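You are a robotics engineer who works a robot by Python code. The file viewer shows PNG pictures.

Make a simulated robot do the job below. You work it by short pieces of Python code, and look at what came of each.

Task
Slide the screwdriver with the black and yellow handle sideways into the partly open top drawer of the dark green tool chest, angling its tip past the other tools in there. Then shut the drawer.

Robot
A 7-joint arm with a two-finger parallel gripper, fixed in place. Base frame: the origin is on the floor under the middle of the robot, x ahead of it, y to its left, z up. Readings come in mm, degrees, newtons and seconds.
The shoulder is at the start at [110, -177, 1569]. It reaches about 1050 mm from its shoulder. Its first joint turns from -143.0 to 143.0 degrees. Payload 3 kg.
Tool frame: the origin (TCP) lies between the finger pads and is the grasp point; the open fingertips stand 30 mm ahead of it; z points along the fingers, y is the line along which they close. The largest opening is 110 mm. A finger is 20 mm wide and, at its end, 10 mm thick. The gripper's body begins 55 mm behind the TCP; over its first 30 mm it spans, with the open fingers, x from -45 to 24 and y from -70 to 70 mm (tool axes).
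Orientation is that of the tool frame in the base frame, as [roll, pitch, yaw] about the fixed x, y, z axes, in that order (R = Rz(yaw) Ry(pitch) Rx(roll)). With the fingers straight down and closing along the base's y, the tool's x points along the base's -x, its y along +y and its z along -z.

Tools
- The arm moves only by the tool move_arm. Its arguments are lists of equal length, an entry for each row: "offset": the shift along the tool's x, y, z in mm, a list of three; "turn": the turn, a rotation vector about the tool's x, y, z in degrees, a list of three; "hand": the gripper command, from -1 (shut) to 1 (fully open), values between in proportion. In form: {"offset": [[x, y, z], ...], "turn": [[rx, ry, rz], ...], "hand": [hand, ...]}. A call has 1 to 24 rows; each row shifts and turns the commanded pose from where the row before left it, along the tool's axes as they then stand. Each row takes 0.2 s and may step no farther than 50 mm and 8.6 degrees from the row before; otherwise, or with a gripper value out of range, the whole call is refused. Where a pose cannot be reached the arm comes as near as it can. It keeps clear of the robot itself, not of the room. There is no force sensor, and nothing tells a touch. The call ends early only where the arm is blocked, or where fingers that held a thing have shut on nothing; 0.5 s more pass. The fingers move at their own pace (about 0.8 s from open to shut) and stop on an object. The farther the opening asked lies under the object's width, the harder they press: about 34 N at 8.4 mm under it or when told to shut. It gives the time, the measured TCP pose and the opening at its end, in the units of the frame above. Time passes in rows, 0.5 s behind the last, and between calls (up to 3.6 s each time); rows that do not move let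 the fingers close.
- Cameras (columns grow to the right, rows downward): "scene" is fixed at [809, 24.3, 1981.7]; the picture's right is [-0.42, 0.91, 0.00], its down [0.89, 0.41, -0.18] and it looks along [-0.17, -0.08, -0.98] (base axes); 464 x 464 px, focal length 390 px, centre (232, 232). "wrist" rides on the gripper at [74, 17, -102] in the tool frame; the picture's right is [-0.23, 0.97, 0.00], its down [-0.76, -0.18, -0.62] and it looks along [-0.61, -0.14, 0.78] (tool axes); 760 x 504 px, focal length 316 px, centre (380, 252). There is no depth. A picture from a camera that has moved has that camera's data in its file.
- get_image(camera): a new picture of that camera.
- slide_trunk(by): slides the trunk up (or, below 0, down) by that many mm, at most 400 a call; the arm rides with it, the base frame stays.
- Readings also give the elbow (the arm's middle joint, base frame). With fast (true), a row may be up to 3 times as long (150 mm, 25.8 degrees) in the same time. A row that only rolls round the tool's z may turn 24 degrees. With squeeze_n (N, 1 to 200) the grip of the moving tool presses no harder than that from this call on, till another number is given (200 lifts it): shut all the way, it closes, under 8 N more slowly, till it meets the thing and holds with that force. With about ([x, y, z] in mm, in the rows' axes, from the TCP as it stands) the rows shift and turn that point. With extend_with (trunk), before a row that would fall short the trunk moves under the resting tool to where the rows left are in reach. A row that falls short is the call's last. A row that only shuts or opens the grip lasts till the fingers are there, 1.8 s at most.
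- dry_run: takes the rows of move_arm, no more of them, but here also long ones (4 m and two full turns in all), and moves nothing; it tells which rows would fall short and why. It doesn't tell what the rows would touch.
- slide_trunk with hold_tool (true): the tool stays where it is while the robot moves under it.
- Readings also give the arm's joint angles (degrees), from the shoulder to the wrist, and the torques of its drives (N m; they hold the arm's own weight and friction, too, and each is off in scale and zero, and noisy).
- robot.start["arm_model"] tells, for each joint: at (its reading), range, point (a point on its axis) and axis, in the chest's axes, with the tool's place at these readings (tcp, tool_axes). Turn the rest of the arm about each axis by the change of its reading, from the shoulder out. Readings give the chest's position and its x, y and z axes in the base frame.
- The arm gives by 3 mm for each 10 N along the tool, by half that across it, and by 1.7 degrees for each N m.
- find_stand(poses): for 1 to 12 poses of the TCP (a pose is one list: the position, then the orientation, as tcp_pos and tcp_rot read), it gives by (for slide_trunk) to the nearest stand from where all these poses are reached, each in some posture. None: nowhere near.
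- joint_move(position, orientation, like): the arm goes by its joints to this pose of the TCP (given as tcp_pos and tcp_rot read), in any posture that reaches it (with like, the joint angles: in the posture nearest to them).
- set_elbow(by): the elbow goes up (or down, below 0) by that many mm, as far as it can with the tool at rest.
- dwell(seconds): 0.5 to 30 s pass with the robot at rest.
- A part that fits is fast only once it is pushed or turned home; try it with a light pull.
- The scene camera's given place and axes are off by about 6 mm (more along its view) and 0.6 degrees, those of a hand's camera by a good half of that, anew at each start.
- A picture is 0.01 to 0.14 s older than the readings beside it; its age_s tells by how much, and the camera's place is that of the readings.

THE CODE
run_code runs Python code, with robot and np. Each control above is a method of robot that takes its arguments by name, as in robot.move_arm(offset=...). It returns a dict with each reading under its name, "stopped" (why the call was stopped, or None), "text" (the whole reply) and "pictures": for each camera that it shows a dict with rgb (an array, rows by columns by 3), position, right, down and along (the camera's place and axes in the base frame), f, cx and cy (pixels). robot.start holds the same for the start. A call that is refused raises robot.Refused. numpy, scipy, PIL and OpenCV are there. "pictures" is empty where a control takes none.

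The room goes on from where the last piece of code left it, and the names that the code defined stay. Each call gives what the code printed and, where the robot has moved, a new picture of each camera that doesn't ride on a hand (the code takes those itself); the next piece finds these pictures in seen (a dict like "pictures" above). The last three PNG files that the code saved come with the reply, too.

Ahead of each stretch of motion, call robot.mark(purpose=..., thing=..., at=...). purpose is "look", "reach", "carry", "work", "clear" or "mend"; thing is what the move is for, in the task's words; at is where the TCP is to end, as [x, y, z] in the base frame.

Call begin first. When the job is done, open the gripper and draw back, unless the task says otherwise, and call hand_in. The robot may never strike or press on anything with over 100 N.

Request:
begin()

```text
The code runs in /workdir/runs/start0.
time_s: 0.0
tcp_pos: [584.6, -489.3, 1085.2]
tcp_rot: [179.9, -0.1, -179.9]
grip_width: 110.0
joint angles: [-7.5, 14.0, 35.9, 15.3, 53.3, -39.4, -23.9]
joint torques: [0.45, 10.79, 6.87, 1.44, -0.02, -0.12, 0.13]
elbow: [388.1, -398.4, 1287.9]
trunk travel left (down, up): [-876.0, 14.0]
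chest position: [2.7, -2.8, 1484.7]
chest axes: [[1.0, 0.0002, -0.0016], [-0.0002, 1.0, 0.0023], [0.0016, -0.0023, 1.0]]
at 0 s; pictures: scene
```

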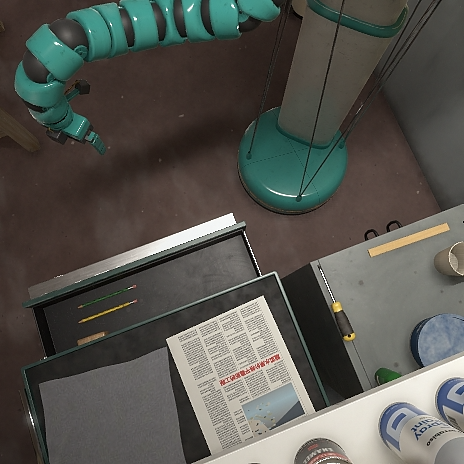

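```python
from PIL import Image
import cv2
print(robot.start.keys())
print(robot.start['arm_model'])
s=robot.start['pictures']['scene']
print({k:v for k,v in s.items() if k!='rgb'})
Image.fromarray(s['rgb']).resize((1392,1392),Image.LANCZOS).save('s.png')
w=robot.get_image(camera='wrist')
print(w['text'])
w0=w['pictures']['wrist']
print({k:v for k,v in w0.items() if k!='rgb'})
Image.fromarray(w0['rgb']).resize((1520,1008),Image.LANCZOS).save('w.png')
```

```text
dict_keys(['stopped', 'text', 'time_s', 'tcp_pos', 'tcp_rot', 'grip_width', 'joint angles', 'joint torques', 'elbow', 'trunk travel left (down, up)', 'chest position', 'chest axes', 'pictures', 'arm_model'])
{'at': [-7.47, 13.96, 35.89, 15.3, 53.32, -39.38, -23.86], 'range': [[-141.0, 141.0], [-24.0, 37.0], [-36.0, 36.0], [-17.0, 37.0], [-164.0, 164.0], [-39.0, 39.0], [-172.0, 172.0]], 'point': [[107.4, -173.6, 85.7], [153.6, -168.0, -120.0], [236.7, -195.9, -207.7], [384.3, -396.3, -195.5], [436.7, -419.4, -164.6], [580.7, -483.1, -199.2], [580.9, -483.3, -259.2]], 'axis': [[0.0016, -0.0023, -1.0], [0.3902, -2.9745, 0.0075], [-1.4744, -0.1968, -1.3369], [-2.3564, -1.5636, 2.8289], [0.8054, -0.3546, 0.4749], [-1.2125, -2.7441, 0.0073], [0.0022, -0.0036, -1.0]], 'slides': [False, False, False, False, False, False, False], 'tcp': [581.2, -483.8, -394.2], 'tool_axes': [[-1.0, -0.0005, -0.0022], [-0.0004, 1.0, -0.0036], [0.0022, -0.0036, -1.0]]}
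{'position': array([ 809. ,   24.3, 1981.7]), 'right': array([-0.4184,  0.9083,  0.    ]), 'down': array([ 0.893 ,  0.4114, -0.1825]), 'along': array([-0.1658, -0.0764, -0.9832]), 'f': 390.5, 'cx': 232.0, 'cy': 232.0, 'age_s': 0.076}
taken
{'position': array([ 511.8, -471.7, 1186.9]), 'right': array([2.271e-01, 9.739e-01, 9.000e-04]), 'down': array([ 0.7625, -0.1784,  0.6219]), 'along': array([ 0.6058, -0.1405, -0.7832]), 'f': 315.7, 'cx': 380.0, 'cy': 252.0, 'age_s': 0.042}
at 0 s; pictures: s.png, w.png
```

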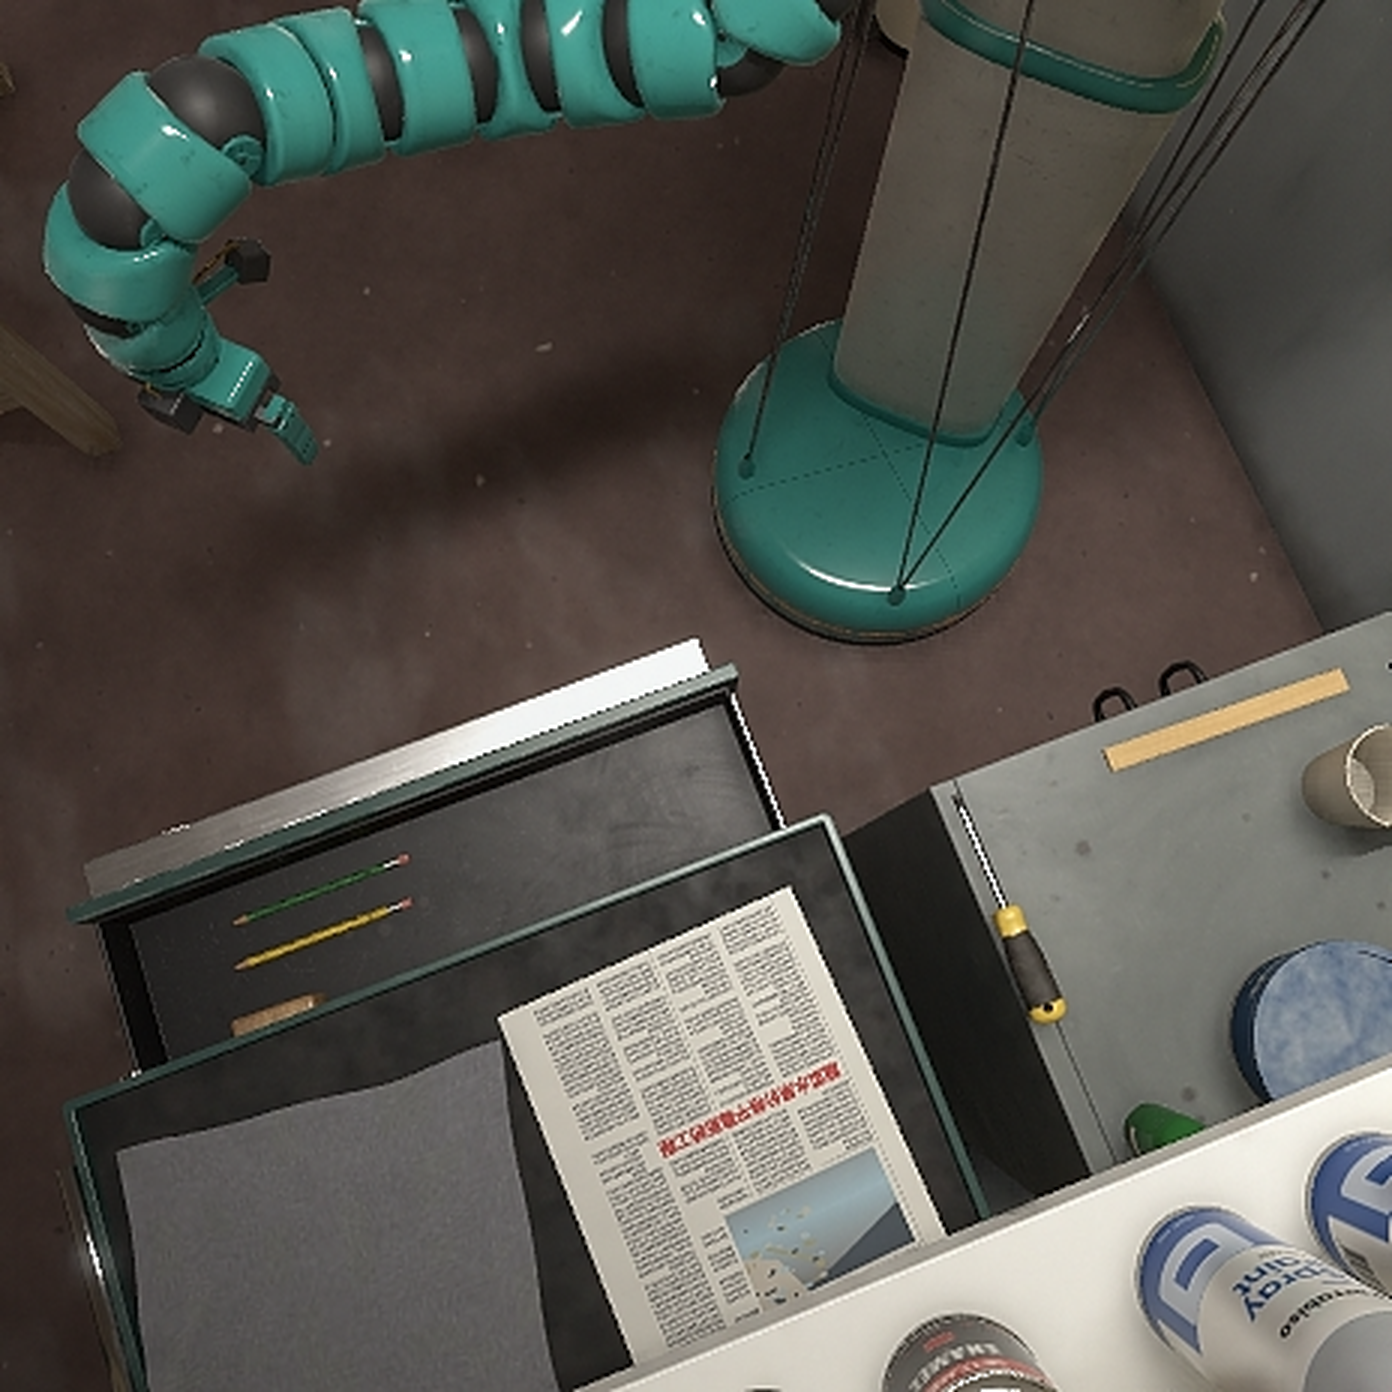

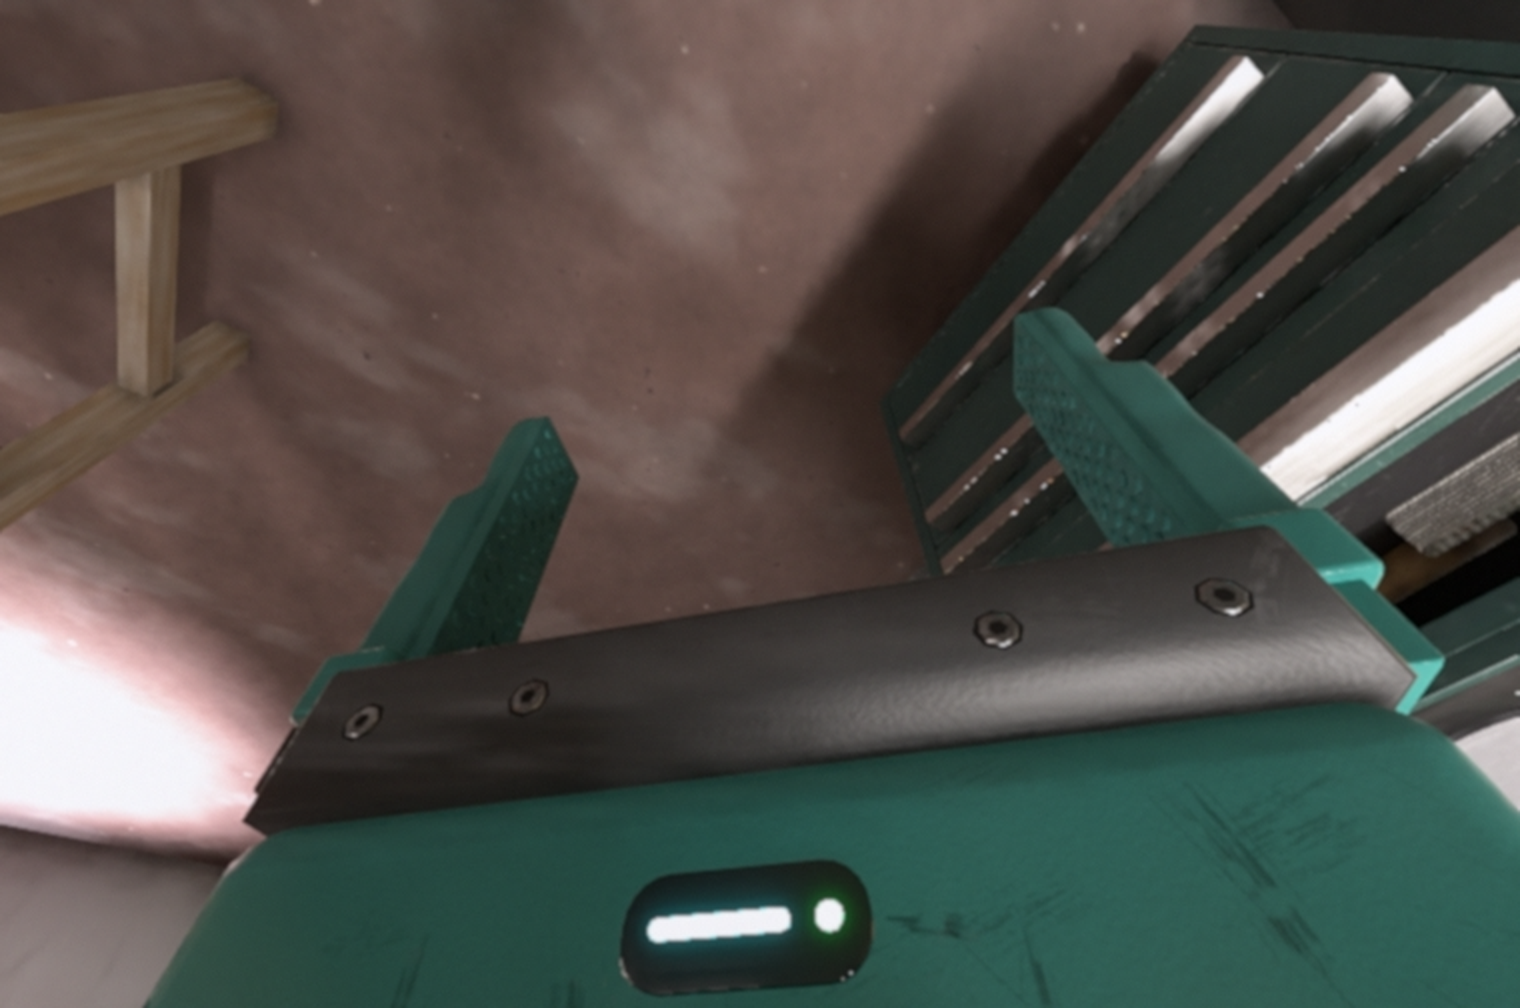

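```python
from scipy.spatial.transform import Rotation as Rot
def ray(c,u,v):
    d=np.array(c['along'])+np.array(c['right'])*(u-c['cx'])/c['f']+np.array(c['down'])*(v-c['cy'])/c['f']
    return np.array(c['position'],float),d/np.linalg.norm(d)
def atz(c,u,v,z):
    p,d=ray(c,u,v); return p+d*(z-p[2])/d[2]
def proj(c,P):
    q=np.array(P,float)-c['position']
    z=q@c['along']; return np.array([c['cx']+c['f']*(q@c['right'])/z,c['cy']+c['f']*(q@c['down'])/z])
def tri(obs):
    A=np.zeros((3,3));b=np.zeros(3)
    for c,u,v in obs:
        p,d=ray(c,u,v);M=np.eye(3)-np.outer(d,d);A+=M;b+=M@p
    P=np.linalg.solve(A,b)
    return P,[np.round(proj(c,P)-[u,v],1) for c,u,v in obs]
def avg(cam,n=6):
    ims=[robot.get_image(camera=cam)['pictures'][cam] for i in range(n)]
    c=dict(ims[-1]);c['rgb']=np.mean([i['rgb'].astype(float) for i in ims],0).round().astype(np.uint8);return c
from PIL import ImageDraw
def crop(c,box,k,name,gamma=1.0,step=20,pts=[]):
    a=(255*(c['rgb']/255.)**gamma).astype(np.uint8)
    im=Image.fromarray(a).crop(box);im=im.resize((im.width*k,im.height*k),Image.BICUBIC)
    d=ImageDraw.Draw(im)
    for u in range((box[0]//step+1)*step,box[2],step):
        x=(u-box[0])*k;d.line([x,0,x,8],fill=(255,255,0));d.text((x+2,8),str(u),fill=(255,255,0))
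    for v in range((box[1]//step+1)*step,box[3],step):
        y=(v-box[1])*k;d.line([0,y,8,y],fill=(255,255,0));d.text((10,y-4),str(v),fill=(255,255,0))
    for u,v in pts:
        x=(u-box[0])*k;y=(v-box[1])*k;d.ellipse([x-3,y-3,x+3,y+3],outline=(255,0,255))
    im.save(name)
s0=avg('scene');w0=avg('wrist')
crop(s0,(200,190,400,390),6,'a.png',0.7)
crop(s0,(0,240,200,440),6,'b.png',0.7)
crop(w0,(420,0,760,400),3,'c.png',0.6)
```

```text
at 0 s; pictures: a.png, b.png, c.png
```

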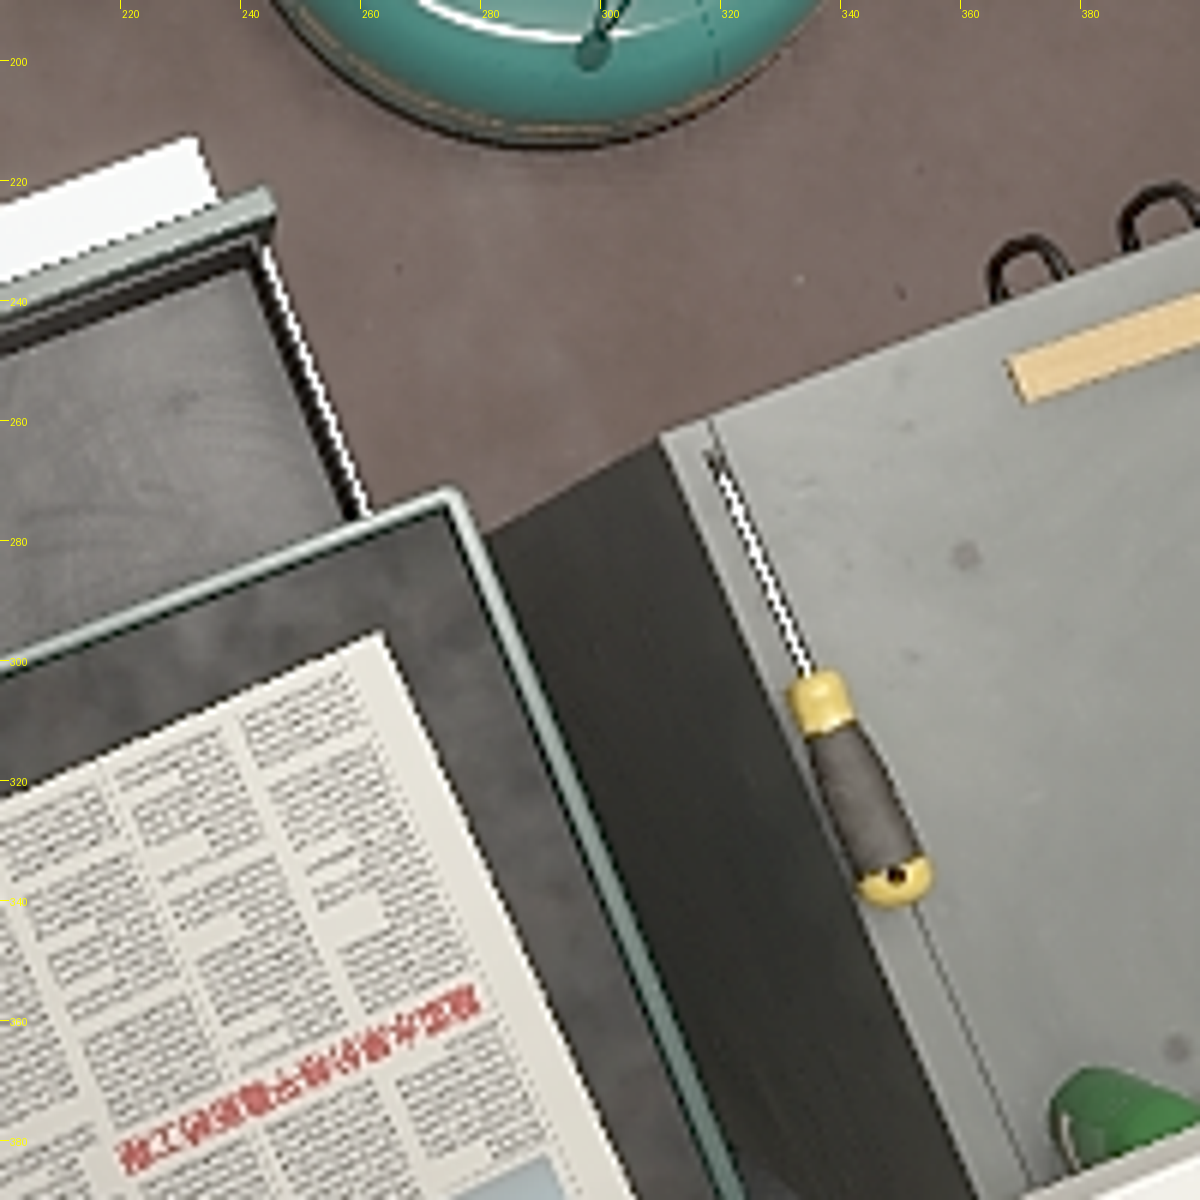

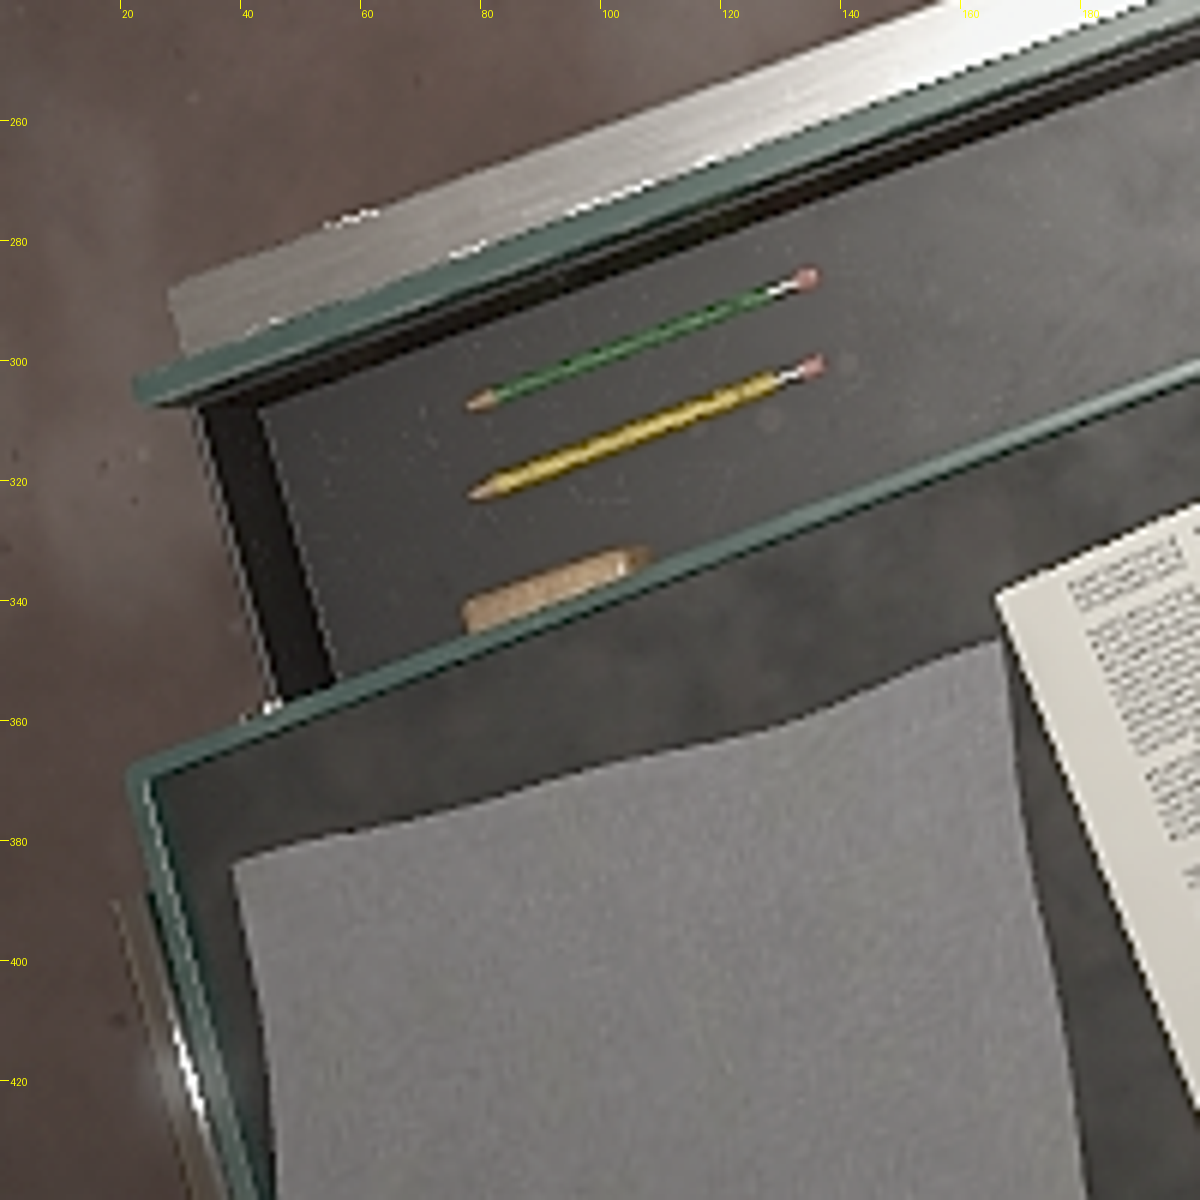

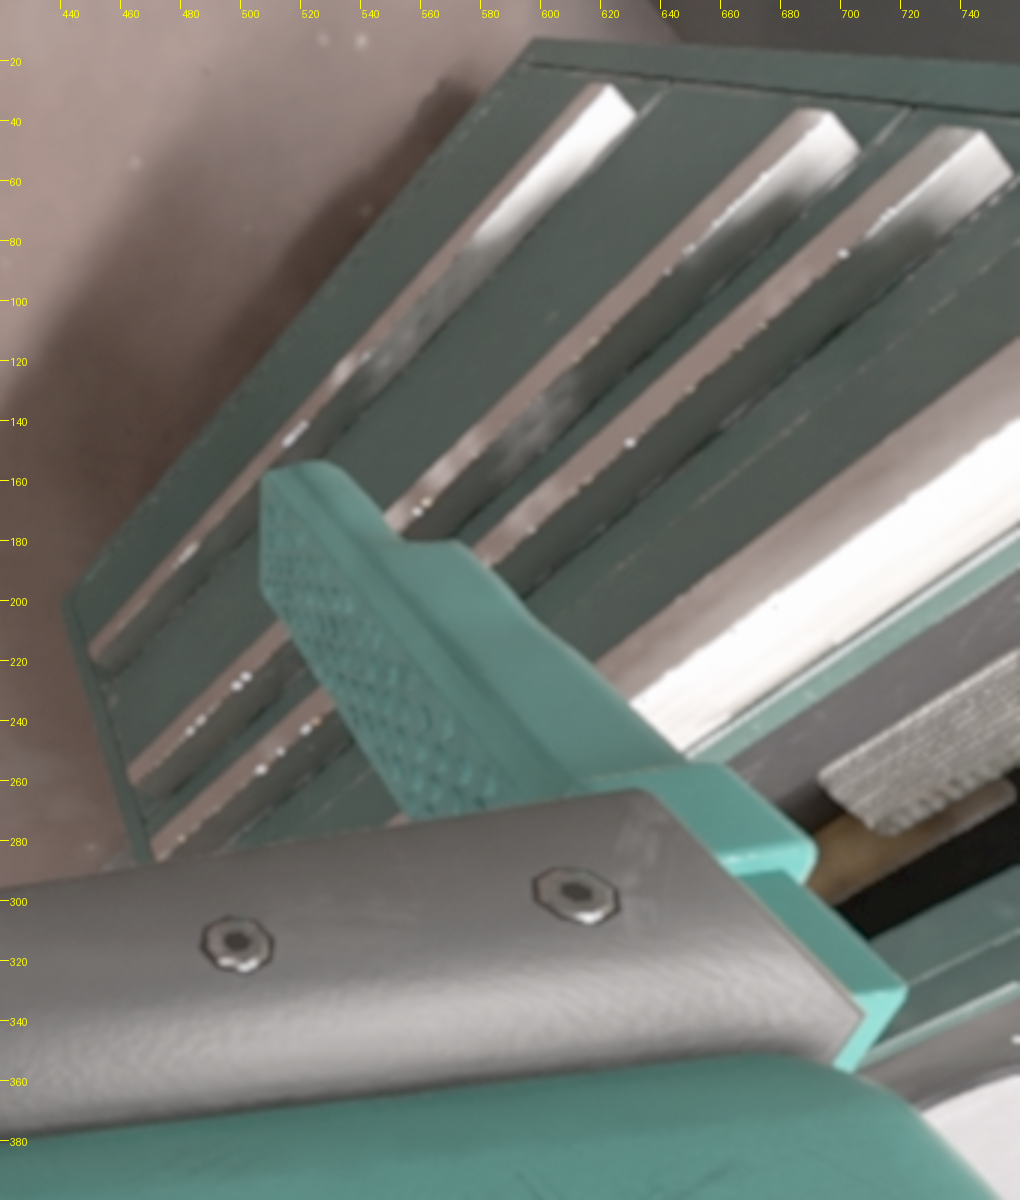

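```python
def plane(c,a,b):
    p,d1=ray(c,*a);_,d2=ray(c,*b);n=np.cross(d1,d2);n/=np.linalg.norm(n);return p,n
def onplane(c,uv,pl):
    p,d=ray(c,*uv);return p+d*((pl[0]-p)@pl[1])/(d@pl[1])
np.set_printoptions(precision=1,suppress=True)
pl=plane(w0,(650,251),(760,175))
print('front outer top',onplane(s0,(22,303.5),pl),onplane(s0,(244.3,221),pl))
pl=plane(w0,(661,253),(760,189))
print('front inner top',onplane(s0,(23,307.5),pl),onplane(s0,(246,225.5),pl))
pl=plane(w0,(631,235),(760,139))
print('handle outer top',onplane(s0,(28,288.3),pl),onplane(s0,(232.5,213),pl))
pl=plane(w0,(710,352),(760,328))
print('chest top',onplane(s0,(21,368),pl),onplane(s0,(275.5,271),pl))
for z in (800,850,900,950,1000):
    print(z,atz(s0,318.3,265,z),atz(s0,335.3,302,z),atz(s0,350.5,340.5,z),atz(s0,310,262.5,z))
```

```text
front outer top [1041.7 -487.2  919.4] [587.  -40.3 917.9]
front inner top [1051.4 -482.9  912.1] [597.8 -30.4 923.7]
handle outer top [1000.5 -494.3  916.7] [579.2 -80.  914.4]
chest top [1169.9 -387.7  964.3] [682.8  91.8 955.8]
800 [592.7 212.6 800. ] [673.6 300.7 800. ] [758.  382.7 800. ] [596.2 186.8 800. ]
850 [601.8 204.6 850. ] [679.3 289.  850. ] [760.1 367.5 850. ] [605.2 179.9 850. ]
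900 [611.  196.6 900. ] [685.1 277.3 900. ] [762.3 352.3 900. ] [614.2 173.  900. ]
950 [620.1 188.7 950. ] [690.8 265.6 950. ] [764.4 337.2 950. ] [623.2 166.2 950. ]
1000 [ 629.3  180.7 1000. ] [ 696.5  253.9 1000. ] [ 766.6  322.  1000. ] [ 632.2  159.3 1000. ]
at 0 s; pictures: none, as the robot has not moved
```

```python
th=np.radians(45.5)
A=np.array([np.cos(th),np.sin(th),0]);B=np.array([-np.sin(th),np.cos(th),0]);Z=np.array([0,0,1.])
def ab(P): return np.array([P@A,P@B,P[2]])
def W(a,b,z): return a*A+b*B+z*Z
for z in (1300,1400,1450,1500,1600): print('shelf',ab(atz(s0,191,463,z)),ab(atz(s0,463,352,z)))
for n,uv,z in [('front R',(22,303.5),918),('front L',(244.3,221),918),('rimR',(21,368),960),('rimL',(275.5,271),960),('floorL',(241.5,235),860),('floorR',(43,308.5),860),('pg',(136,286),860),('py',(137,300.5),860),('pgt',(78,308),860),('tip',(318.3,265),900),('neck',(335.3,302),900),('butt',(350.5,340.5),900),('corner',(310,262.5),900),('benchfront',(400,228),900),('benchside',(363,389),900),('green',(382,374),900),('blue',(411,345),900),('cup',(435,260),900)]:
    print(n,ab(atz(s0,*uv,z)))
def Rm(r): return Rot.from_euler('xyz',r,degrees=True).as_matrix()
def eul(R): return Rot.from_matrix(R).as_euler('xyz',degrees=True)
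def Rdown(xdir,tilt=0):
    # tool x along xdir, z down; tilt>0 lowers the +x side
    x=np.array(xdir,float);x/=np.linalg.norm(x);z=-Z;y=np.cross(z,x)
    R=np.stack([x,y,z],1)
    return R@Rot.from_rotvec([0,-np.radians(tilt),0]).as_matrix()
def rows(p0,R0,poses):
    off=[];tr=[];hd=[]
    p,R=np.array(p0,float),R0
    for q,S,h in poses:
        off.append((R.T@(q-p)).tolist());tr.append(Rot.from_matrix(R.T@S).as_rotvec(degrees=True).tolist());hd.append(float(h));p,R=q,S
    return dict(offset=off,turn=tr,hand=hd)
cur=robot.start
p0=np.array(cur['tcp_pos']);R0=Rm(cur['tcp_rot'])
print(ab(p0))
Rg=Rdown(-A)
print(eul(Rg))
print(robot.dry_run(**rows(p0,R0,[(W(430,-250,1120),Rg,0),(W(680,-295,1080),Rg,0),(W(735,-295,920),Rg,0),(W(700,-295,1060),Rg,0),(W(445,-540,1060),Rdown(-B),0),(W(445,-540,890),Rdown(-B),0)]))['text'])
print(robot.find_stand(poses=[list(W(735,-295,920))+list(eul(Rg)),list(W(445,-540,890))+list(eul(Rdown(-B))),list(W(680,-295,1080))+list(eul(Rg))])['text'])
```

```text
shelf [ 794.2 -709.7 1300. ] [ 795.3 -225.  1300. ]
shelf [ 763.4 -687.8 1400. ] [ 764.4 -274.1 1400. ]
shelf [ 748.  -676.8 1450. ] [ 748.9 -298.7 1450. ]
shelf [ 732.7 -665.8 1500. ] [ 733.4 -323.3 1500. ]
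shelf [ 701.9 -643.8 1600. ] [ 702.5 -372.4 1600. ]
front R [  382.4 -1085.2   918. ]
front L [ 382.7 -446.9  918. ]
rimR [  543.3 -1108.5   960. ]
rimL [ 544.2 -423.2  960. ]
floorL [ 407.8 -463.4  860. ]
floorR [  405.8 -1062.1   860. ]
pg [ 438.9 -797.3  860. ]
py [ 478.6 -807.4  860. ]
pgt [ 439.4 -969.5  860. ]
tip [ 568.5 -298.   900. ]
neck [ 678.  -294.3  900. ]
butt [ 785.6 -296.8  900. ]
corner [ 553.9 -316.8  900. ]
benchfront [554.  -41.3 900. ]
benchside [ 909.8 -316.1  900. ]
green [ 893.4 -253.8  900. ]
blue [ 853.6 -150.2  900. ]
cup [670.7  10.9 900. ]
[  60.8 -759.9 1085.2]
[ 180.     0.  -134.5]
would fall short: row 1, 2, 3, 4, 5 (row 1: joint 3, 6 at its end (1 is at the shoulder); short by 624.0 mm and 45.0 degrees; another posture of the arm reaches the last pose; with extend_with the robot looks for a place from which the rows are in reach)
by: None
at 0 s; pictures: scene
```

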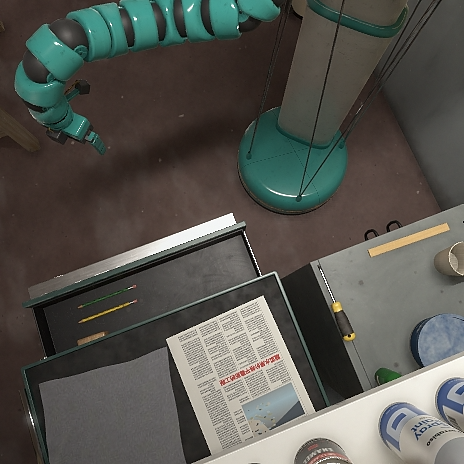

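```python
def pose(p,R): return [float(x) for x in list(p)+list(eul(R))]
for nm,p,Rs in [('grasp',W(735,-295,920),[('-A',Rdown(-A)),('A',Rdown(A)),('-A20',Rdown(-A,20)),('-A35',Rdown(-A,35)),('-A-20',Rdown(-A,-20))]),
  ('pre',W(680,-295,1080),[('-A',Rdown(-A)),('A',Rdown(A))]),
  ('place',W(445,-540,890),[('-B',Rdown(-B)),('B',Rdown(B))]),('place2',W(445,-700,890),[('-B',Rdown(-B)),('B',Rdown(B))]),
  ('above',W(445,-540,1030),[('-B',Rdown(-B)),('B',Rdown(B))])]:
    for n,R in Rs:
        print(nm,n,R[:,2],robot.find_stand(poses=[pose(p,R)])['text'])
am=robot.start['arm_model']
def fk(q,cz=None):
    R=np.eye(3);t=np.zeros(3);pts=[]
    for i in range(7):
        ax=np.array(am['axis'][i]);pt=np.array(am['point'][i]);pts.append(R@pt+t)
        Ri=Rot.from_rotvec(ax*np.radians(q[i]-am['at'][i])).as_matrix()
        t=t+R@(pt-Ri@pt);R=R@Ri
    c=np.array(robot.start['chest position']);
    if cz is not None:c[2]=cz
    return R@np.array(am['tcp'])+t+c,R@np.array(am['tool_axes']).T,np.array(pts)+c
print(fk(am['at']))
```

```text
grasp -A [ 0.  0. -1.] by: None
grasp A [ 0.  0. -1.] by: None
grasp -A20 [ 0.2  0.2 -0.9] by: None
grasp -A35 [ 0.4  0.4 -0.8] by: -400.0
grasp -A-20 [-0.2 -0.2 -0.9] by: None
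pre -A [ 0.  0. -1.] by: None
pre A [ 0.  0. -1.] by: None
place -B [ 0.  0. -1.] by: -200.0
place B [ 0.  0. -1.] by: -200.0
place2 -B [ 0.  0. -1.] by: None
place2 B [ 0.  0. -1.] by: None
above -B [ 0.  0. -1.] by: 0.0
above B [ 0.  0. -1.] by: 0.0
(array([ 583.9, -486.6, 1090.5]), array([[-1., -0.,  0.],
       [-0.,  1., -0.],
       [-0., -0., -1.]]), array([[ 110.1, -176.4, 1570.4],
       [ 156.3, -170.8, 1364.7],
       [ 239.4, -198.7, 1277. ],
       [ 387. , -399.1, 1289.2],
       [ 439.4, -422.2, 1320.1],
       [ 583.4, -485.9, 1285.5],
       [ 583.6, -486.1, 1225.5]]))
at 0 s; pictures: scene
```

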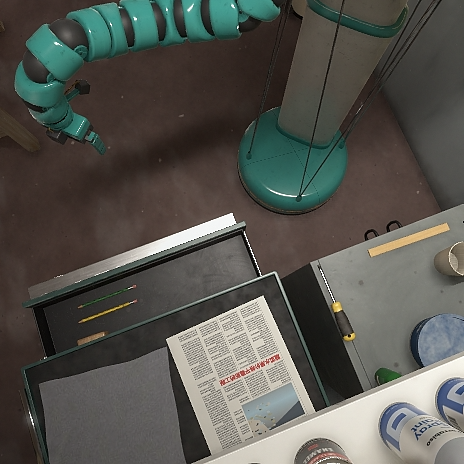

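```python
def fs(*ps):
    return robot.find_stand(poses=[pose(p,R) for p,R in ps])['by']
for a in (700,720,735):
    print(a,[(t,fs((W(a,-295,920),Rdown(-A,t)))) for t in (10,15,20,25,30,35,45)])
for b in (-500,-540,-580,-620,-660,-700):
    print(b,W(450,b,0),[(t,fs((W(450,b,890),Rdown(-B,t)))) for t in (-40,-30,-20,-10,0,10,20,30,40)])
print(ab(np.array([110,-177,1569.])))
```

```text
700 [(10, None), (15, -300.0), (20, -400.0), (25, -400.0), (30, -300.0), (35, -300.0), (45, -200.0)]
720 [(10, None), (15, None), (20, -300.0), (25, -400.0), (30, -400.0), (35, -300.0), (45, -300.0)]
735 [(10, None), (15, None), (20, None), (25, -400.0), (30, -400.0), (35, -400.0), (45, -300.0)]
-500 [672.  -29.5   0. ] [(-40, -100.0), (-30, -100.0), (-20, -100.0), (-10, -100.0), (0, -200.0), (10, -200.0), (20, -200.0), (30, -300.0), (40, -400.0)]
-540 [700.6 -57.5   0. ] [(-40, -100.0), (-30, -100.0), (-20, -100.0), (-10, -200.0), (0, -200.0), (10, -200.0), (20, -300.0), (30, -400.0), (40, None)]
-580 [729.1 -85.6   0. ] [(-40, -200.0), (-30, -200.0), (-20, -200.0), (-10, -200.0), (0, -200.0), (10, -300.0), (20, -400.0), (30, None), (40, None)]
-620 [ 757.6 -113.6    0. ] [(-40, -200.0), (-30, -200.0), (-20, -200.0), (-10, -200.0), (0, -300.0), (10, -400.0), (20, None), (30, None), (40, None)]
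-660 [ 786.2 -141.6    0. ] [(-40, -200.0), (-30, -200.0), (-20, -300.0), (-10, -300.0), (0, -400.0), (10, None), (20, None), (30, None), (40, None)]
-700 [ 814.7 -169.7    0. ] [(-40, -300.0), (-30, -300.0), (-20, -300.0), (-10, -400.0), (0, None), (10, None), (20, None), (30, None), (40, None)]
[ -49.1 -202.5 1569. ]
at 0 s; pictures: scene
```

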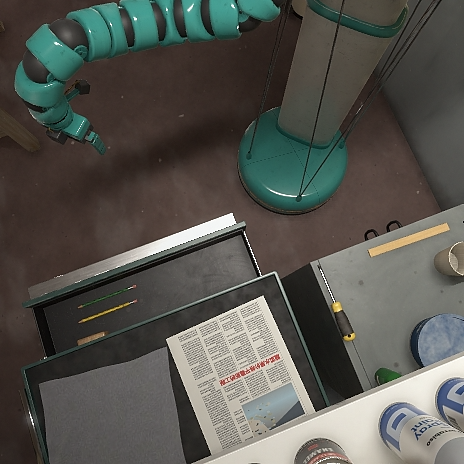

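```python
from scipy.optimize import least_squares
def rx(a):c,s=np.cos(a),np.sin(a);return np.array([[1,0,0],[0,c,-s],[0,s,c]])
def ry(a):c,s=np.cos(a),np.sin(a);return np.array([[c,0,s],[0,1,0],[-s,0,c]])
def rz(a):c,s=np.cos(a),np.sin(a);return np.array([[c,-s,0],[s,c,0],[0,0,1]])
SH=np.array([110.1,-176.4,1569.5])
def chain(q,dz=0):
    q=np.radians(q);p=SH+[0,0,dz];R=rz(-q[0]);pts=[p]
    def go(L):
        nonlocal p
        p=p+R@np.array([0,0,-L]);pts.append(p)
    go(85)
    for i in range(3):R=R@ry(-q[1]);go(65)
    for i in range(2):R=R@rx(-q[2]);go(65)
    for i in range(4):R=R@ry(-q[3]);go(65)
    R=R@rz(-q[4]);go(60)
    for L in (65,65,60):R=R@ry(-q[5]);go(L)
    R=R@rz(-q[6]);go(135)
    return p,R@RT,np.array(pts)
RT=np.eye(3)
p,R,pts=chain(am['at']);print(p,np.round(R,2));print(pts-np.array(robot.start['chest position']))
print(np.round(R.T@R0,2).tolist())
```

```text
[ 582.9 -485.2 1089.1] [[ 1. -0. -0.]
 [ 0.  1.  0.]
 [ 0. -0.  1.]]
[[ 107.4 -173.6   84.8]
 [ 107.4 -173.6   -0.2]
 [ 122.9 -171.6  -63.3]
 [ 153.1 -167.6 -120.7]
 [ 196.1 -162.  -169.1]
 [ 236.  -195.2 -208.3]
 [ 257.4 -254.6 -223.4]
 [ 290.8 -310.3 -226.6]
 [ 333.7 -358.3 -217.5]
 [ 383.1 -395.1 -196.9]
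 [ 435.5 -418.3 -166.2]
 [ 483.9 -439.6 -137.8]
 [ 542.2 -465.4 -150.4]
 [ 580.  -482.2 -200.6]
 [ 580.  -482.2 -260.6]
 [ 580.2 -482.4 -395.6]]
[[-1.0, -0.0, -0.0], [-0.0, 1.0, 0.0], [0.0, 0.0, -1.0]]
at 0 s; pictures: none, as the robot has not moved
```

```python
RT=np.diag([-1.,1,-1])
lo=np.array([r[0] for r in am['range']]);hi=np.array([r[1] for r in am['range']])
def ik(P,R,dz,q0,w=0.02,qr=None):
    qr=np.array(q0 if qr is None else qr,float);g=np.array([1,3,2,4,1,3,.3])
    def f(q):
        p,S,_=chain(q,dz);return np.r_[p-P,5*Rot.from_matrix(S.T@R).as_rotvec(degrees=True),w*g*(q-qr)]
    r=least_squares(f,np.clip(q0,lo+.01,hi-.01),bounds=(lo,hi));return r.x,np.linalg.norm(r.fun[:6])
qn=[-35,20,5,10,0,-25,0]
keys=[('look',W(560,-330,1060),Rdown(-A,15)),('pre',W(690,-295,990),Rdown(-A,22)),('grasp',W(720,-295,925),Rdown(-A,22)),('lift',W(680,-295,1030),Rdown(-A,22)),
('aboveT-B',W(455,-500,1020),Rdown(-B,30)),('placeT-B',W(455,-550,890),Rdown(-B,22)),('aboveT+B',W(455,-680,1000),Rdown(B,32)),('placeT+B',W(455,-660,890),Rdown(B,22)),
('push0',W(310,-620,920),Rdown(-A,50)),('push1',W(490,-620,920),Rdown(-A,50))]
for dz in (0,-150,-250,-300,-350,-400):
    print(dz)
    for n,P,R in keys:
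        q,e=ik(P,R,dz,qn);pts=np.array([ab(x) for x in chain(q,dz)[2]])
        m=pts[:-2][pts[:-2,0]>290]
        print('  ',n,q,round(e,1),'minz over furniture',m[:,2].min().round() if len(m) else None)
```

```text
0
   look [-36.1  13.9   4.7  22.   12.  -38.3  -8.4] 0.0 minz over furniture 1206.0
   pre [-37.9  24.2   0.5   1.6   4.1 -19.1  -9.9] 0.1 minz over furniture 1171.0
   grasp [-37.8  23.6   0.1  -0.4   4.1 -14.4 -10. ] 45.2 minz over furniture 1117.0
   lift [-39.7  20.6   1.9   9.4   5.2 -25.9  -8.9] 0.0 minz over furniture 1211.0
   aboveT-B [ -13.6   22.4    6.8    6.4   28.2  -37.8 -128.6] 0.0 minz over furniture 1189.0
   placeT-B [  -4.8   22.6    0.7    0.7   16.6  -27.2 -135.5] 36.3 minz over furniture 1087.0
   aboveT+B [-29.   17.8  11.8  10.2 -12.6 -26.1  57. ] 0.0 minz over furniture 1165.0
   placeT+B [ -9.   22.1  -0.6  -0.1 -22.5 -18.   65.8] 9.0 minz over furniture 1074.0
   push0 [ 19.5   5.9   4.4  19.8  54.7 -25.7 -69.1] 0.0 minz over furniture None
   push1 [  3.8  13.5   1.3  10.3  48.6 -18.4 -69.8] 0.0 minz over furniture 1045.0
-150
   look [-70.   17.8  36.   17.   51.6 -39.   -3.7] 4.9 minz over furniture 1194.0
   pre [-40.7  22.5   2.7  12.1   5.6 -31.4  -8. ] 0.0 minz over furniture 1145.0
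   grasp [-37.8  27.9   0.1  -0.1   3.4 -20.4  -9. ] 3.3 minz over furniture 1106.0
   lift [-41.   22.5   3.3  14.3   6.4 -34.3  -7.4] 0.0 minz over furniture 1152.0
   aboveT-B [ -40.6   31.8   24.8   -0.1   14.9  -39.  -139.5] 0.0 minz over furniture 1189.0
   placeT-B [ -13.    24.1    6.8    5.5   20.4  -36.6 -131.6] 0.0 minz over furniture 1071.0
   aboveT+B [-33.2  19.   17.1  15.4  -6.8 -34.2  48.6] 0.0 minz over furniture 1132.0
   placeT+B [-28.7  18.6  13.5  12.1  -2.3 -31.1  51.7] 0.0 minz over furniture 1071.0
   push0 [ 22.2   6.8   6.1  26.6  57.8 -32.  -46.6] 0.0 minz over furniture None
   push1 [  2.6  12.4   3.6  19.3  42.8 -26.5 -45. ] 0.0 minz over furniture 1045.0
-250
   look [-85.9  30.8  36.    9.3   5.1 -39.  -29.1] 17.0 minz over furniture 1187.0
   pre [-41.3  25.3   3.3  13.    5.7 -35.4  -7.6] 0.0 minz over furniture 1099.0
   grasp [-39.8  27.1   1.6   6.4   3.8 -28.4  -8.3] 0.0 minz over furniture 1106.0
   lift [-41.7  25.9   3.8  14.2   6.1 -37.6  -7.4] 0.0 minz over furniture 1115.0
   aboveT-B [  29.1   34.1  -21.5    1.3   37.5  -39.  -109.8] 0.0 minz over furniture 1189.0
   placeT-B [ -32.1   28.3   19.7    3.5   18.1  -39.  -137.3] 0.0 minz over furniture 1071.0
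   aboveT+B [-37.   22.4  19.9  15.4  -9.  -36.9  42. ] 0.0 minz over furniture 1101.0
   placeT+B [-32.1  20.1  17.3  14.6   0.2 -36.   48. ] 0.0 minz over furniture 1047.0
   push0 [ 24.6   9.5   6.2  28.9  62.9 -35.7 -33.4] 0.0 minz over furniture None
   push1 [  3.   14.2   4.5  22.1  44.  -30.8 -34.7] 0.0 minz over furniture 1045.0
-300
   look [-89.2  34.7  36.    8.9  -7.1 -39.  -33.2] 5.0 minz over furniture 1180.0
   pre [-41.6  27.2   3.4  12.5   5.2 -36.7  -7.7] 0.0 minz over furniture 1084.0
   grasp [-40.   28.3   1.8   7.    3.6 -30.4  -8.2] 0.0 minz over furniture 1077.0
   lift [-41.9  28.1   3.7  13.2   5.3 -38.6  -7.7] 0.0 minz over furniture 1081.0
   aboveT-B [  28.2   37.   -20.6   -0.3   43.2  -39.  -110.2] 4.3 minz over furniture 1186.0
   placeT-B [ -34.6   31.7   21.2    1.5   10.8  -39.  -139.2] 0.0 minz over furniture 1071.0
   aboveT+B [-38.2  24.7  20.   14.7 -13.4 -37.6  38.1] 0.0 minz over furniture 1091.0
   placeT+B [-34.6  21.7  19.2  14.6  -0.4 -37.6  45.3] 0.0 minz over furniture 1032.0
   push0 [ 25.6  11.4   6.1  29.4  66.1 -37.2 -27.1] 0.0 minz over furniture None
   push1 [  3.3  15.6   4.8  22.8  45.2 -32.7 -30.4] 0.0 minz over furniture 1045.0
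-350
   look [-89.3  37.   34.2   8.9 -15.1 -39.  -34.5] 11.4 minz over furniture 1160.0
   pre [-41.5  29.6   3.2  11.3   4.3 -37.4  -7.9] 0.0 minz over furniture 1051.0
   grasp [-39.9  30.3   1.7   6.4   3.3 -31.5  -8. ] 0.0 minz over furniture 1057.0
   lift [-41.6  30.8   3.3  11.5   4.1 -38.9  -8. ] 0.0 minz over furniture 1071.0
   aboveT-B [  34.5   37.   -23.6    1.8   48.6  -39.  -104.1] 34.4 minz over furniture 1169.0
   placeT-B [ -34.    34.9   20.7   -0.3    4.6  -39.  -139. ] 0.0 minz over furniture 1071.0
   aboveT+B [-37.7  27.3  18.4  13.8 -19.7 -38.2  34.5] 0.0 minz over furniture 1046.0
   placeT+B [-37.   23.8  20.5  14.1  -3.3 -38.6  41.9] 0.0 minz over furniture 1020.0
   push0 [ 26.3  13.5   5.8  29.5  69.4 -38.6 -21.2] 0.0 minz over furniture None
   push1 [  3.5  17.3   5.1  23.1  46.7 -34.3 -26.5] 0.0 minz over furniture 1045.0
-400
   look [-88.1  37.   32.4   9.8 -16.6 -39.  -33.8] 42.1 minz over furniture 1117.0
   pre [-40.8  32.5   2.5   9.1   3.2 -37.3  -8. ] 0.0 minz over furniture 1046.0
   grasp [-39.2  33.2   1.1   4.1   2.9 -31.4  -7.8] 0.0 minz over furniture 1052.0
   lift [-40.5  34.1   2.3   8.6   2.9 -38.3  -8. ] 0.0 minz over furniture 1071.0
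   aboveT-B [ 38.5  37.  -24.9   3.6  53.4 -39.  -98.4] 62.5 minz over furniture 1152.0
   placeT-B [  22.9   35.5  -16.8    0.6   30.1  -39.  -115.5] 0.0 minz over furniture 1071.0
   aboveT+B [-35.3  30.   15.6  12.7 -26.2 -38.6  32. ] 0.0 minz over furniture 1038.0
   placeT+B [-39.3  26.5  21.1  12.8  -8.7 -39.   38. ] 0.0 minz over furniture 1014.0
   push0 [ 25.5  16.    7.8  29.   75.6 -39.  -15.2] 0.0 minz over furniture None
   push1 [  3.5  19.2   5.4  23.   48.2 -35.8 -23.1] 0.0 minz over furniture 1045.0
at 0 s; pictures: none, as the robot has not moved
```

```python
P1=W(665,-297,1215);R1=Rdown(-A,22)
q1,e=ik(P1,R1,0,qn);print(q1,e)
q0=np.array(am['at'])
for t in np.linspace(0,1,11):
    p,R,pts=chain(q0+(q1-q0)*t);print(round(t,1),ab(p),ab(pts[-3]),ab(R[:,2])*10)
for z in (905,912,918):print(ab(atz(s0,33.5,308,z)),ab(atz(s0,47,356,z)))
for z in (850,860,870):print(ab(atz(s0,43,308.5,z)),ab(atz(s0,56,353.5,z)))
```

```text
[-41.   22.4   3.8  16.5   7.6 -37.1  -6.9] 0.009504443899964672
0.0 [  62.4 -755.8 1089.1] [  62.5 -755.5 1284.1] [ -0.  -0. -10.]
0.1 [ 135.3 -748.7 1082.3] [ 130.7 -747.6 1277.3] [  0.2  -0.1 -10. ]
0.2 [ 209.4 -732.8 1079.7] [ 199.9 -730.7 1274.5] [  0.5  -0.1 -10. ]
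0.3 [ 283.3 -707.8 1081.5] [ 268.5 -704.6 1276. ] [  0.8  -0.2 -10. ]
0.4 [ 355.5 -673.5 1087.8] [ 334.7 -669.1 1281.7] [ 1.1 -0.2 -9.9]
0.5 [ 424.3 -630.1 1098.6] [ 396.8 -624.6 1291.6] [ 1.4 -0.3 -9.9]
0.6 [ 488.2 -577.8 1113.8] [ 453.1 -571.8 1305.5] [ 1.8 -0.3 -9.8]
0.7 [ 545.6 -517.4 1133.3] [ 502.1 -511.3 1323.3] [ 2.2 -0.3 -9.7]
0.8 [ 595.1 -449.7 1156.8] [ 542.3 -444.4 1344.5] [ 2.7 -0.3 -9.6]
0.9 [ 635.2 -375.8 1184.2] [ 572.6 -372.5 1368.8] [ 3.2 -0.2 -9.5]
1.0 [ 665. -297. 1215.] [ 592.  -297.  1395.8] [ 3.7  0.  -9.3]
[  402.6 -1065.7   905. ] [  536.  -1065.6   905. ]
[  403.7 -1062.4   912. ] [  536.3 -1062.4   912. ]
[  404.7 -1059.6   918. ] [  536.6 -1059.5   918. ]
[  404.2 -1066.6   850. ] [  536.  -1066.2   850. ]
[  405.8 -1062.1   860. ] [  536.4 -1061.7   860. ]
[  407.4 -1057.7   870. ] [  536.8 -1057.3   870. ]
at 0 s; pictures: none, as the robot has not moved
```

```python
P1=W(655,-297,1215);q1,e=ik(P1,R1,0,qn);print(q1,e)
robot.mark(purpose='reach',thing='screwdriver with the black and yellow handle',at=W(720,-295,925).tolist())
cur=robot.joint_move(position=P1.tolist(),orientation=eul(R1).tolist(),like=q1.tolist())
print(cur['text'],ab(np.array(cur['tcp_pos'])))
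w1=avg('wrist',4);crop(w1,(0,0,760,504),2,'w.png',0.8,50)
```

```text
[-40.8  21.7   4.   17.7   8.3 -38.   -6.5] 0.01044451044069139
time_s: 3.5
tcp_pos: [671.3, 258.6, 1214.9]
tcp_rot: [179.8, 22.0, -134.7]
grip_width: 110.0
joint angles: [-44.0, 21.6, 6.9, 17.8, 11.7, -38.2, -5.7]
joint torques: [-0.19, 18.41, 0.54, 3.0, 0.08, 0.47, 0.14]
elbow: [457.4, 75.8, 1328.1]
trunk travel left (down, up): [-876.0, 14.0]
chest position: [2.2, -0.3, 1484.2]
chest axes: [[1.0, 0.0, -0.0019], [0.0, 1.0, 0.0], [0.0019, 0.0, 1.0]] [ 655.  -297.5 1214.9]
at 4 s; pictures: scene, w.png
```

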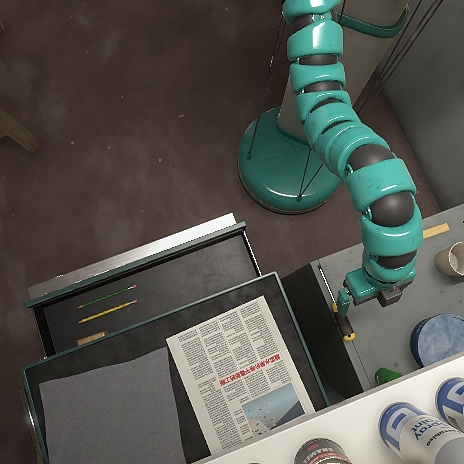

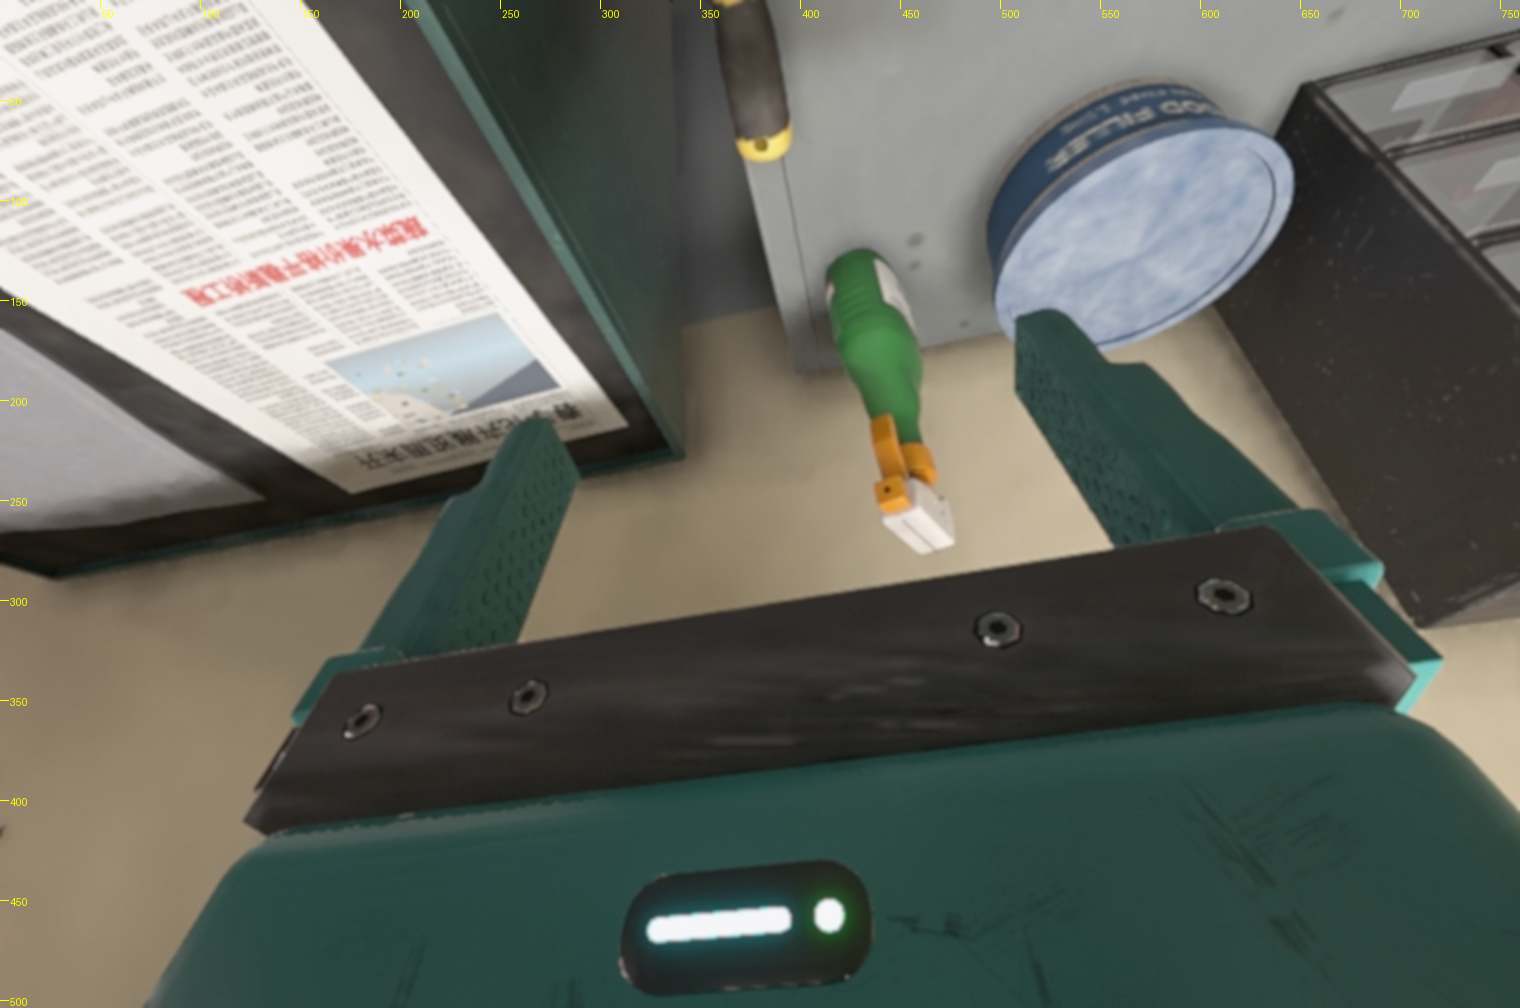

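```python
P,r=tri([(s0,349.3,335.8),(w1,380.8,72.3)]);print('hole',ab(P),r)
P,r=tri([(s0,278.5,354),(w1,209,107.5)]);print('red',ab(P),r)
P,r=tri([(s0,290.8,383),(w1,248,156.5)]);print('photo',ab(P),r)
P,r=tri([(s0,396.3,364.7),(w1,457.5,120)]);print('spot',ab(P),r)
pl=plane(w1,(372,80),(398,186));print('side',ab(onplane(s0,(310,262.5),pl)),ab(onplane(s0,(363,389),pl)))
print(ab(w1['position']))
```

```text
hole [ 773.3 -294.7  902.9] [array([0.4, 0.1]), array([-0.7, -0.4])]
red [ 742.2 -493.5  937.8] [array([-0.5, -0.5]), array([1.5, 1.1])]
photo [ 818.4 -491.2  940. ] [array([-0.6, -0.4]), array([1.3, 0.7])]
spot [ 892.8 -198.4  875.5] [array([ 0.8, -0.1]), array([-1.3, -0.2])]
side [ 552.9 -308.2  861.8] [ 918.7 -309.4  870.5]
[ 548.8 -279.7 1281.1]
at 4 s; pictures: none, as the robot has not moved
```

```python
cur=robot.slide_trunk(by=-215)
print(cur['text'],ab(np.array(cur['tcp_pos'])))
w2=avg('wrist',4);crop(w2,(0,0,760,504),2,'w.png',0.8,50);crop(w2,(280,0,500,260),5,'a.png',0.8,20)
```

```text
time_s: 6.6
tcp_pos: [670.9, 258.9, 999.8]
tcp_rot: [179.8, 22.0, -134.7]
grip_width: 110.0
joint angles: [-44.8, 21.8, 7.6, 17.7, 12.4, -38.3, -5.7]
joint torques: [0.3, 16.92, 0.57, 2.52, 0.1, 0.27, 0.13]
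elbow: [459.8, 74.9, 1115.3]
trunk travel left (down, up): [-661.0, 229.0]
chest position: [2.7, -0.1, 1263.9]
chest axes: [[1.0, 0.0, -0.0018], [0.0, 1.0, 0.0001], [0.0018, -0.0001, 1.0]] [ 654.9 -297.1  999.8]
at 7 s; pictures: scene, w.png, a.png
```

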